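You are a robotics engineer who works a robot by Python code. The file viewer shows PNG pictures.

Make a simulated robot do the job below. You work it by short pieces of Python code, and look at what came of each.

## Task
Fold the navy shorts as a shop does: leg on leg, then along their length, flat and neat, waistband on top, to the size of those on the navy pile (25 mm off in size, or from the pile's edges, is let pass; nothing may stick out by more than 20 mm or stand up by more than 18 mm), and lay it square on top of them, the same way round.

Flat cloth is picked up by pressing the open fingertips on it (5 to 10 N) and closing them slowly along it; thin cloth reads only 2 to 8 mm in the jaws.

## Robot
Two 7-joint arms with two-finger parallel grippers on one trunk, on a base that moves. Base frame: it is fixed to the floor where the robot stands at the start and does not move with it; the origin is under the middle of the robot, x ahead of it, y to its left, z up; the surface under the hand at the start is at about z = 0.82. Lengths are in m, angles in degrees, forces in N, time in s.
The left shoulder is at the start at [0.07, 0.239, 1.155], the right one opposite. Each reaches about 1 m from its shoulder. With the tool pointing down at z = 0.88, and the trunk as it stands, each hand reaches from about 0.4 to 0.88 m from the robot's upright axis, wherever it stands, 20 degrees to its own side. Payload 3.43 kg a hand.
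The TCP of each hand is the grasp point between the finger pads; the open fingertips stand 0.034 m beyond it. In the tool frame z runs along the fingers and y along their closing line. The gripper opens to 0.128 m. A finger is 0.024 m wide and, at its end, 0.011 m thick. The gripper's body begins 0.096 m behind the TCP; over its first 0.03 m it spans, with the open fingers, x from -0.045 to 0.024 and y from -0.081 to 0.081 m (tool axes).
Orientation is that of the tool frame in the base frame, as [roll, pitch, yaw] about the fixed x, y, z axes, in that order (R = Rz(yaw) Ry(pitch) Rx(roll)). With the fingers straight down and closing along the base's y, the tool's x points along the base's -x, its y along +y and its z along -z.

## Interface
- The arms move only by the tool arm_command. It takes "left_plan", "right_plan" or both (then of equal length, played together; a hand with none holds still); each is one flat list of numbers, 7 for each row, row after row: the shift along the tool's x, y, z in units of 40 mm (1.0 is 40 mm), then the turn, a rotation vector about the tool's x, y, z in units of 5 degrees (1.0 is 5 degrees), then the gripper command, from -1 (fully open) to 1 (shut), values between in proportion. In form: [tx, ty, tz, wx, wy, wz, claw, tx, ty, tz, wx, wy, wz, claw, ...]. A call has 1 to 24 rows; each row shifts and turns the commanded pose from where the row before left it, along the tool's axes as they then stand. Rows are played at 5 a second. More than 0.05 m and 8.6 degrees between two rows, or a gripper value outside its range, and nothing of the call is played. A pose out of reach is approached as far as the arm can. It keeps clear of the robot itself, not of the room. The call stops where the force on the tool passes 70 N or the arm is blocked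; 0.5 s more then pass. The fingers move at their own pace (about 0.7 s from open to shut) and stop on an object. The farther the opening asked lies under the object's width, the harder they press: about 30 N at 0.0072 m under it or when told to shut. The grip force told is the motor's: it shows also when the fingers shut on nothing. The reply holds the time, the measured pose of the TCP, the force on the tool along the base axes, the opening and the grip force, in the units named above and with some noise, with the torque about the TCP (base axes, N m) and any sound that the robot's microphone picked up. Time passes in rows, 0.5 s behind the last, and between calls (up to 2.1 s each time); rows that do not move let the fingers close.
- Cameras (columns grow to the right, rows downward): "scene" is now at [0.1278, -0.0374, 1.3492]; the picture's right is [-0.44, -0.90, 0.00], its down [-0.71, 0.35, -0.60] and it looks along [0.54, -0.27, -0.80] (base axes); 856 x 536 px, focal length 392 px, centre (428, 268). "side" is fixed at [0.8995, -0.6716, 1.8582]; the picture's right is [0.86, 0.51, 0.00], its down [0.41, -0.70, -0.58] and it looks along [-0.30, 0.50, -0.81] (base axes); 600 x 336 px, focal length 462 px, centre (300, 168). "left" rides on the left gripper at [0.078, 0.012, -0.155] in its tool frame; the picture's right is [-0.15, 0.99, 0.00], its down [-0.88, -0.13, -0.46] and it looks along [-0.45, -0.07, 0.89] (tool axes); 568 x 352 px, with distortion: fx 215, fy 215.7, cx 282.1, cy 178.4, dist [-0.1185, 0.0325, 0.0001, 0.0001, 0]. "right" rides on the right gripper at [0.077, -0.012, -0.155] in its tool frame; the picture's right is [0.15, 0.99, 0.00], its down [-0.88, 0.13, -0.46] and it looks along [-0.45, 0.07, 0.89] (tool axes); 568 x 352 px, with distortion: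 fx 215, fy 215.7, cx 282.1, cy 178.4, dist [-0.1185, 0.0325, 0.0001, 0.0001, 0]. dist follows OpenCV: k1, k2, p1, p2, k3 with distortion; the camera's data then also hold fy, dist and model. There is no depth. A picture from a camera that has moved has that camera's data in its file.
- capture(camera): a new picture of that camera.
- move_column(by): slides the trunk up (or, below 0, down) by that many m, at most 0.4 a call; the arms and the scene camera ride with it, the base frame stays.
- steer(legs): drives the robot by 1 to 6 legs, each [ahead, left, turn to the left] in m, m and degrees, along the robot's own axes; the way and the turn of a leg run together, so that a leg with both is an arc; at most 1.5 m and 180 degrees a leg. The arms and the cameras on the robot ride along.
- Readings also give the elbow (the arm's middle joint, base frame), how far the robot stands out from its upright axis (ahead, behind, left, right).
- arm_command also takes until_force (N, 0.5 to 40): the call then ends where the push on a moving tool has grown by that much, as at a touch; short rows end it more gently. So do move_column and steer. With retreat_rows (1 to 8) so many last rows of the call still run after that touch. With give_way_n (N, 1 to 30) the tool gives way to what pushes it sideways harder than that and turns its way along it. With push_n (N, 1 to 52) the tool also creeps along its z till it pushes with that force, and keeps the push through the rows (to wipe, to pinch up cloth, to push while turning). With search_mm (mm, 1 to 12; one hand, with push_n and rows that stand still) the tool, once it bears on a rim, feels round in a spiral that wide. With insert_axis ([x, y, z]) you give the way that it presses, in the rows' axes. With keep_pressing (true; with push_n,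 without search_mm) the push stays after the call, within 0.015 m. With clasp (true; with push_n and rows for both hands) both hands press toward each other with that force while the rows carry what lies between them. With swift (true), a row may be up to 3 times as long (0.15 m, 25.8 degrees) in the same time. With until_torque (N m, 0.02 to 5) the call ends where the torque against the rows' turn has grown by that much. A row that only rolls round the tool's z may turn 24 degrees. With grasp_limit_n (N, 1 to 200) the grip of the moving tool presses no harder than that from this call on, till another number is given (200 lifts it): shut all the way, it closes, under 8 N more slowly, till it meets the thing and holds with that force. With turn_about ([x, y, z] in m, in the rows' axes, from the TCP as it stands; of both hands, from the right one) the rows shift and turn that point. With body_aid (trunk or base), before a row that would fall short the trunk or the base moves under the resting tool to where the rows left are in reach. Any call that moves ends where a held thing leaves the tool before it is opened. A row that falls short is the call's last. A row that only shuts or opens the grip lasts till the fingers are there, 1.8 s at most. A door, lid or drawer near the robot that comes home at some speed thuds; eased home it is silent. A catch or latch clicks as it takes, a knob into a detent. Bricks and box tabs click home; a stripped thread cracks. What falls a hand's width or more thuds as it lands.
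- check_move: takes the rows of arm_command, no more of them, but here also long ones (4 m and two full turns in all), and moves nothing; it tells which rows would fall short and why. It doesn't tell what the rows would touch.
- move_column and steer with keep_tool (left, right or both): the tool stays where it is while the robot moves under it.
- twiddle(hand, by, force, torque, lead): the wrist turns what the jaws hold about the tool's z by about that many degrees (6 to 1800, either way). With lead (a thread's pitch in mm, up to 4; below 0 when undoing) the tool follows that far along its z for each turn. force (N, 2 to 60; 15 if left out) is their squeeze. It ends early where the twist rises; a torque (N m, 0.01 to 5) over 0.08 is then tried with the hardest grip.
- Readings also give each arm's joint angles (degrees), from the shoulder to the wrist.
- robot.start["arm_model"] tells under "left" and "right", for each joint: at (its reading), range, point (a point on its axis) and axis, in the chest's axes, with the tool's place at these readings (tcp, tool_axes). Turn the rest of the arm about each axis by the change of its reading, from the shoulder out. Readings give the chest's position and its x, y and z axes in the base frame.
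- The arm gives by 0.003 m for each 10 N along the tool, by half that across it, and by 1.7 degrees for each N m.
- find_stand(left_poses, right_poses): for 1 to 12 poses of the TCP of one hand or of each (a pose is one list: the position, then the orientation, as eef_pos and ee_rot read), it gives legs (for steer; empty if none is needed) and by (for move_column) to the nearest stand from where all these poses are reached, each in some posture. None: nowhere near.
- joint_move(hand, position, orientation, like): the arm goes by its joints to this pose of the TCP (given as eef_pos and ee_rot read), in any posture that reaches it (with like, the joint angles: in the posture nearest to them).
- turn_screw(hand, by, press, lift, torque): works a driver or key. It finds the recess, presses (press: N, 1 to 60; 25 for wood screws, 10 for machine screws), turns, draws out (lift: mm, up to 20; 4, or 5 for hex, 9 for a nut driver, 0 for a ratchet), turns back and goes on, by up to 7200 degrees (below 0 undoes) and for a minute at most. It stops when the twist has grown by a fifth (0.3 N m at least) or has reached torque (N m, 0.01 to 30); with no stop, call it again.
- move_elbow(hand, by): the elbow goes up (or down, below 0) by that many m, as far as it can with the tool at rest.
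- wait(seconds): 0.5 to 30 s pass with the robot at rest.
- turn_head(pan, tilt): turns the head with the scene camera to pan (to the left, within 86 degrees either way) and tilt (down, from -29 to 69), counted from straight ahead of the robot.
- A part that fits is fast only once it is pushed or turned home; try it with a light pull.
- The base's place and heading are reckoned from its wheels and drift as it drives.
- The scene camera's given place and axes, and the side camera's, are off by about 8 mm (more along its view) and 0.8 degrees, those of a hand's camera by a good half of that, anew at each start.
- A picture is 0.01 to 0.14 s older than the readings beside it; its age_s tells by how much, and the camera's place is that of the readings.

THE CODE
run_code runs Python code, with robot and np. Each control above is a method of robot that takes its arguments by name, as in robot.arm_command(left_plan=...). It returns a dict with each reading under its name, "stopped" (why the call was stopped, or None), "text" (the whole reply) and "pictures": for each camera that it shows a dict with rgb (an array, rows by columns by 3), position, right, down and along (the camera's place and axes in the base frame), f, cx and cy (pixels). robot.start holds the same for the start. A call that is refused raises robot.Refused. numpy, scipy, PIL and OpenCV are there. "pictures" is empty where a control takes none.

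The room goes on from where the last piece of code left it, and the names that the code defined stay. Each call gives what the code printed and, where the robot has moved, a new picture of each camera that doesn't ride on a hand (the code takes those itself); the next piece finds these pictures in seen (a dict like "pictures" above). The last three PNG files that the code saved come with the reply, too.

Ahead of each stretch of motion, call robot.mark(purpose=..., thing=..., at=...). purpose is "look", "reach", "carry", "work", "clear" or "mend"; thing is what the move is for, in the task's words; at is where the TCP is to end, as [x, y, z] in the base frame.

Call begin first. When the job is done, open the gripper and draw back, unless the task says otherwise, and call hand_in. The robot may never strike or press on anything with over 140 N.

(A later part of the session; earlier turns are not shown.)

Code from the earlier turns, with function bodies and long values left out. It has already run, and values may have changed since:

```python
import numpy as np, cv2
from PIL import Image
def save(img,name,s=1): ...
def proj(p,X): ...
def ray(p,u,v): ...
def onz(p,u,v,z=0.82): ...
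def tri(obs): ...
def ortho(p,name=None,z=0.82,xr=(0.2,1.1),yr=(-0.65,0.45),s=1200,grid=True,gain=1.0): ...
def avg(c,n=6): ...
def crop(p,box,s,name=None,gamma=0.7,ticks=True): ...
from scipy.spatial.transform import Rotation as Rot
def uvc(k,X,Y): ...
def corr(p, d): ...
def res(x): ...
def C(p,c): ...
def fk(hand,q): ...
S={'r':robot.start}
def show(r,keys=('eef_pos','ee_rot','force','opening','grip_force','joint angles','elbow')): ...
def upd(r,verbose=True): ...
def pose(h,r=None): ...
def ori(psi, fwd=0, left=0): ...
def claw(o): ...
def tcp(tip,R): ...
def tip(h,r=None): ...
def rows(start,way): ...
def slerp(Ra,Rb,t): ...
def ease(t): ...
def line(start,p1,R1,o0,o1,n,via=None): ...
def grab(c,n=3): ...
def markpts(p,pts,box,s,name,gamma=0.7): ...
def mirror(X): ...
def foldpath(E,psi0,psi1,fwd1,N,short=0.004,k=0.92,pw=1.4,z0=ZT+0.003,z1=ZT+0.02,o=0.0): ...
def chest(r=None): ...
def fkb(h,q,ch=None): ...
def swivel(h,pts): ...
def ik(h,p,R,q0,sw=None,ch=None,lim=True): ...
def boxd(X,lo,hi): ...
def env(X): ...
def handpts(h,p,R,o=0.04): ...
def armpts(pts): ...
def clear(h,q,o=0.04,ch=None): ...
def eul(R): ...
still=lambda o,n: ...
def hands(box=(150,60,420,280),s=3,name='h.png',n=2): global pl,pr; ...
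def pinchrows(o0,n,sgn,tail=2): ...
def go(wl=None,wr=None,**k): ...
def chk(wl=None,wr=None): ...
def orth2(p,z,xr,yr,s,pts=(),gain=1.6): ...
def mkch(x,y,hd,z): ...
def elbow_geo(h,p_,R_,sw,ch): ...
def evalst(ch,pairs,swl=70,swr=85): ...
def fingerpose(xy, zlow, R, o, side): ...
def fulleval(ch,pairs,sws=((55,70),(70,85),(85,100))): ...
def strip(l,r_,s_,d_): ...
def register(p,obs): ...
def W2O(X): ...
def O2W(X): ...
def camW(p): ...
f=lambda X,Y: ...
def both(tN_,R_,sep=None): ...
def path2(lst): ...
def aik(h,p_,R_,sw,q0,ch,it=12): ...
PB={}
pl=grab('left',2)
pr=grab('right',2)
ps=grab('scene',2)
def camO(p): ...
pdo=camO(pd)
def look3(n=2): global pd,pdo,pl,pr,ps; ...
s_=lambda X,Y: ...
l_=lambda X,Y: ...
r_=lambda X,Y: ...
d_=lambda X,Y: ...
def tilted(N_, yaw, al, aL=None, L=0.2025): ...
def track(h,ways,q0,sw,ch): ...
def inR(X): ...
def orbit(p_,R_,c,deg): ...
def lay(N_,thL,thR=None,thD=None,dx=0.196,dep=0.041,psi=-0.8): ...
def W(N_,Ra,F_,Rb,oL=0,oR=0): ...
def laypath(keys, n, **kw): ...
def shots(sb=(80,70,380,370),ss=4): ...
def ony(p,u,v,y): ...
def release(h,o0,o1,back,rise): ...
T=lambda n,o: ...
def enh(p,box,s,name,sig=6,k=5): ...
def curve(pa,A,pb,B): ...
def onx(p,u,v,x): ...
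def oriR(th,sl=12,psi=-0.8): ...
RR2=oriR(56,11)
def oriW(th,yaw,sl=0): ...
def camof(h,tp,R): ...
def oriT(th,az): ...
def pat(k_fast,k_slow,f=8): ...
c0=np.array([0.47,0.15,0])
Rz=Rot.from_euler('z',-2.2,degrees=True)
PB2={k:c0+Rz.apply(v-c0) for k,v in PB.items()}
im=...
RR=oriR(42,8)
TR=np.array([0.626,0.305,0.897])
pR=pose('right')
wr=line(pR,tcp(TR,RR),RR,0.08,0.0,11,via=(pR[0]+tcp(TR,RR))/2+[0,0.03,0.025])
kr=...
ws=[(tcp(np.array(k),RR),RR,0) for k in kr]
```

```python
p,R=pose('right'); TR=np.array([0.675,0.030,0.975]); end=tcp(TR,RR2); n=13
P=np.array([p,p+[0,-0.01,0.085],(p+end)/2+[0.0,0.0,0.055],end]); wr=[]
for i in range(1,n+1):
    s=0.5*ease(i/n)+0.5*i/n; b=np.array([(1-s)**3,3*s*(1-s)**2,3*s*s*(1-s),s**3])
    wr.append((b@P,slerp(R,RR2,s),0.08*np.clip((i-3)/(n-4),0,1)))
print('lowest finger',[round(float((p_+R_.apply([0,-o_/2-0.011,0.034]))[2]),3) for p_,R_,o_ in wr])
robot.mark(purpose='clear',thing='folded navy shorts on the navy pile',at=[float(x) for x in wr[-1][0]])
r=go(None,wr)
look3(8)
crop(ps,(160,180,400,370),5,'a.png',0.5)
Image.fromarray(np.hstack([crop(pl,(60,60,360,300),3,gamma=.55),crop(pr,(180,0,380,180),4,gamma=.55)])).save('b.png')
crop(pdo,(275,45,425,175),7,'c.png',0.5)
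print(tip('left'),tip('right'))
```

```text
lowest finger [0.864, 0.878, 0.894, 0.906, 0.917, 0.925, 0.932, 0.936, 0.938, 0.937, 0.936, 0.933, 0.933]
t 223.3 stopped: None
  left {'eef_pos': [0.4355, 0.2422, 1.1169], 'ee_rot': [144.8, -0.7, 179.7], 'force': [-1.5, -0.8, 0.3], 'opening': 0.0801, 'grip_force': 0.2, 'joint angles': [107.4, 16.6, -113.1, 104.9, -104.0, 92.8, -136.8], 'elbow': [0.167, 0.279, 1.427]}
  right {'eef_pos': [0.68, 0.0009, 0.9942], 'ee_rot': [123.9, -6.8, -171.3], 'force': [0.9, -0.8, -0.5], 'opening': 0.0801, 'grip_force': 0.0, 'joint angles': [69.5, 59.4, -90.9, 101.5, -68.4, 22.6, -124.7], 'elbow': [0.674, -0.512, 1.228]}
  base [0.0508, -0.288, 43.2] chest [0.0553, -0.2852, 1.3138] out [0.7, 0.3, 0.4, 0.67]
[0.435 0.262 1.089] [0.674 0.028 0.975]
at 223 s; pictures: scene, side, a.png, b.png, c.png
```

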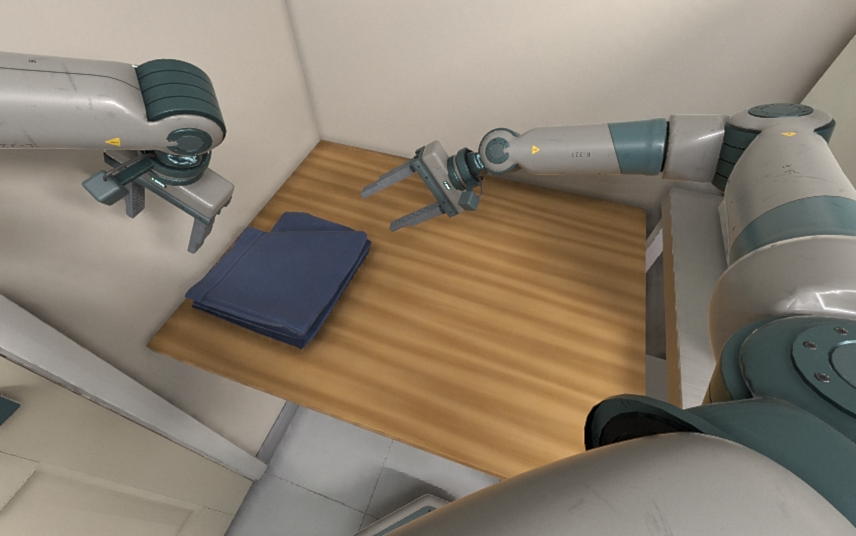

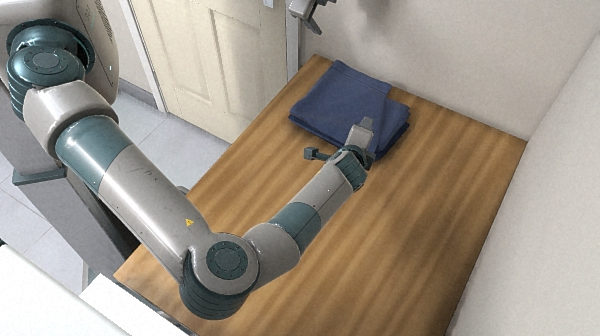

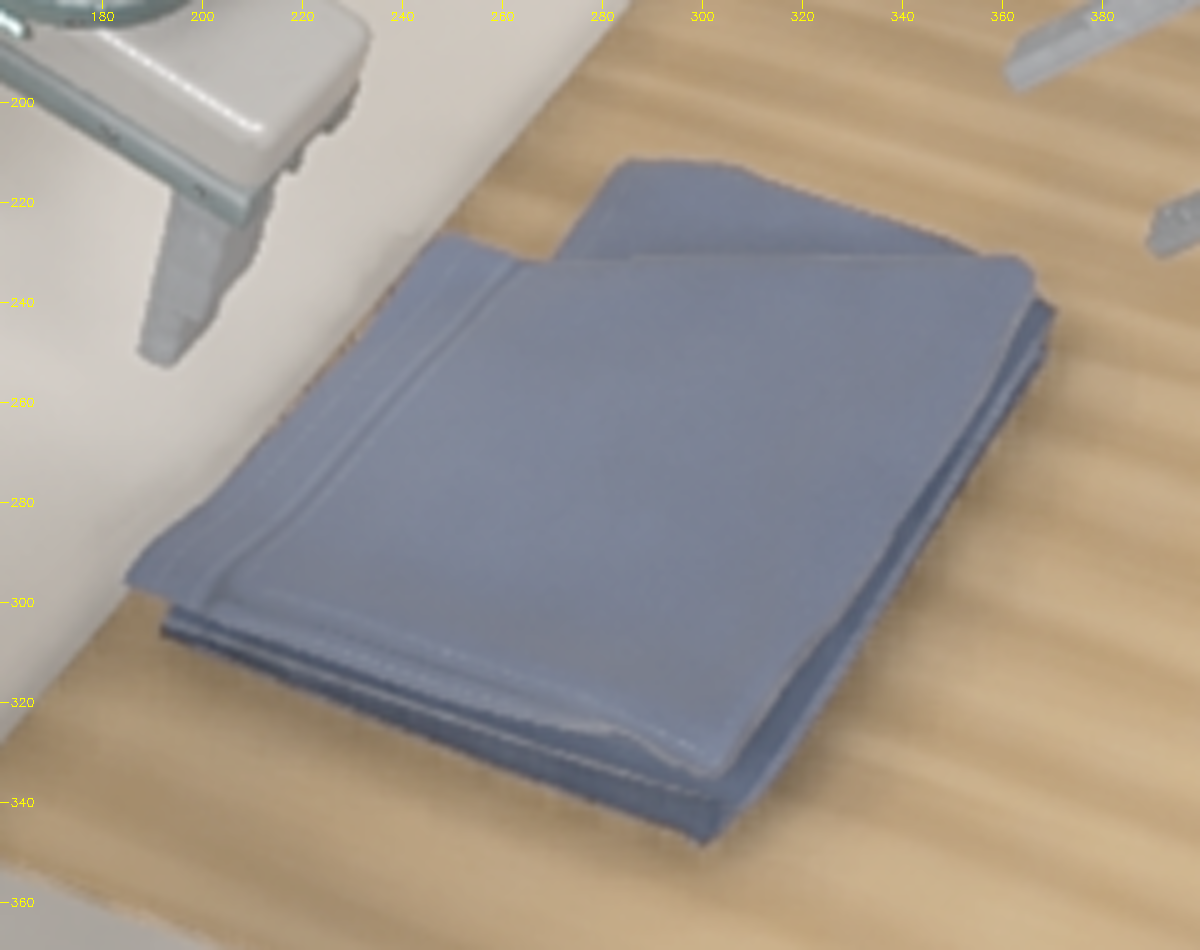

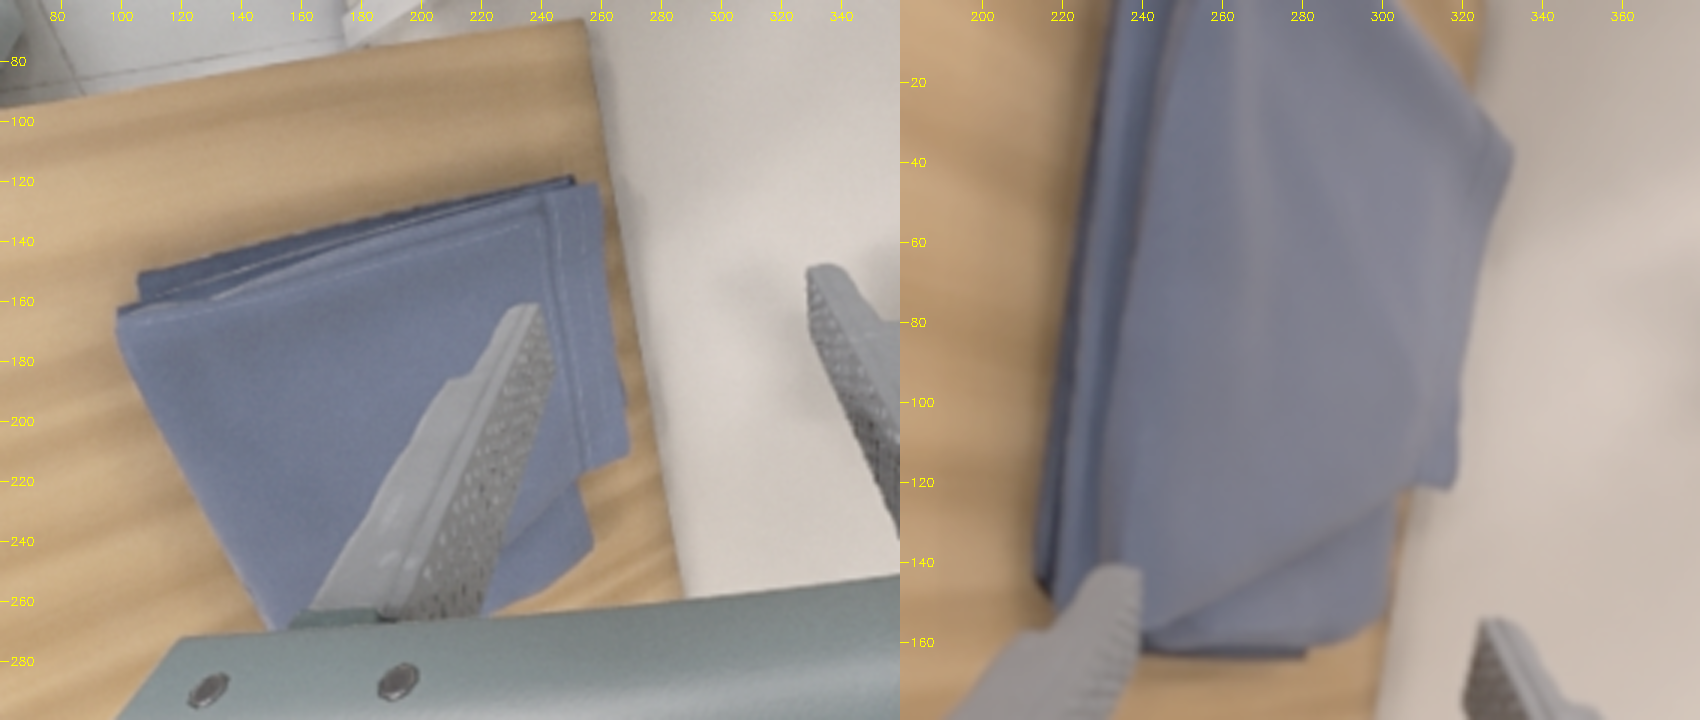

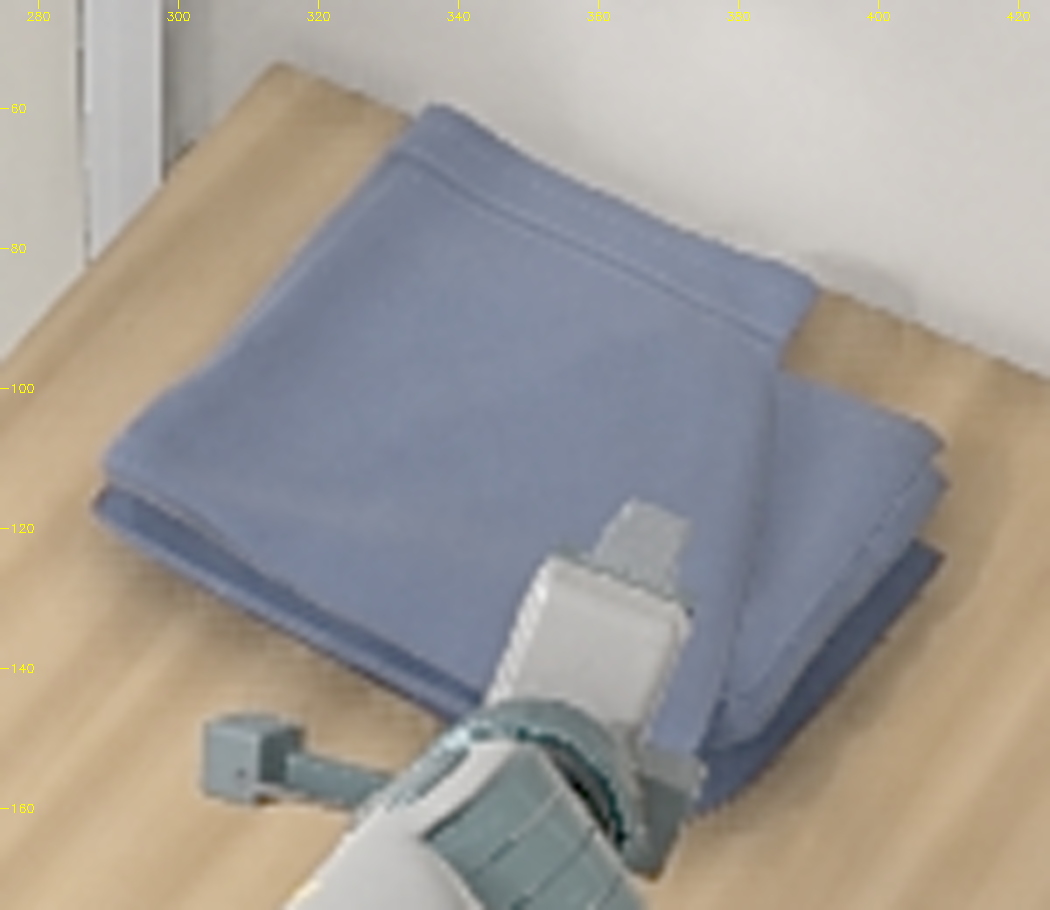

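```python
pts={}
for nm,o in dict(band_far=[(ps,248.5,226),(pl,269.5,211),(pr,318,122),(pdo,391.7,85.5)],band_near=[(ps,184.5,296),(pl,259,120.5)],band_apex=[(pr,333,39),(pdo,337.5,59.5)],fold_near=[(ps,303,335),(pl,98.5,166),(pdo,289.5,111.5)],hem=[(ps,284,211.5),(pl,257.5,241),(pdo,406.5,104.7)]).items():
    X,e=tri(o); pts[nm]=X; print(nm,X,e)
pts['fold_far']=onz(ps,366.5,233,0.868); pts['hem_outer']=onz(pdo,409.7,113.5,0.855); pts['inner_corner']=onz(pl,268,195,0.858); pts['fold_mid']=onz(pl,125,220,0.862)
back=lambda X:c0+Rz.inv().apply(X-c0)
A=np.array([back(v) for v in pts.values()]); B=np.array([PB[k] for k in('pHem2','pWF','pWN','pFN','pFF')])
for k,v in pts.items(): print(k,np.round(back(v),3))
print('shorts',A[:,:2].min(0),A[:,:2].max(0),np.ptp(A[:,:2],axis=0)); print('pile top',B[:,:2].min(0),B[:,:2].max(0),np.ptp(B[:,:2],axis=0))
print(S['r']['left_opening'],S['r']['right_opening'])
```

```text
band_far [0.635 0.338 0.87 ] [array([0.4, 0. ]), array([-0.2,  0.1]), array([-0.4, -0.5]), array([ 0.4, -0.6])]
band_near [0.436 0.364 0.858] [array([-0.3,  0.1]), array([-0.1,  0.3])]
band_apex [0.443 0.354 0.87 ] [array([ 0.2, -1.3]), array([0.8, 0.2])]
fold_near [0.425 0.088 0.869] [array([ 0.1, -0.1]), array([-0.3, -0.4]), array([ 0.1, -0. ])]
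hem [0.703 0.292 0.863] [array([-0.8,  0.6]), array([-0.4,  0.8]), array([ 0.4, -0. ])]
band_far [0.627 0.344 0.87 ]
band_near [0.428 0.362 0.858]
band_apex [0.435 0.352 0.87 ]
fold_near [0.428 0.087 0.869]
hem [0.697 0.301 0.863]
fold_far [0.699 0.085 0.868]
hem_outer [0.717 0.281 0.855]
inner_corner [0.594 0.354 0.858]
fold_mid [0.525 0.085 0.862]
shorts [0.428 0.085] [0.717 0.362] [0.29  0.278]
pile top [0.425 0.078] [0.714 0.351] [0.289 0.273]
0.0801 0.0801
at 223 s; pictures: none, as the robot has not moved
```

Request:
hand_in()

```text
Handed in.
```

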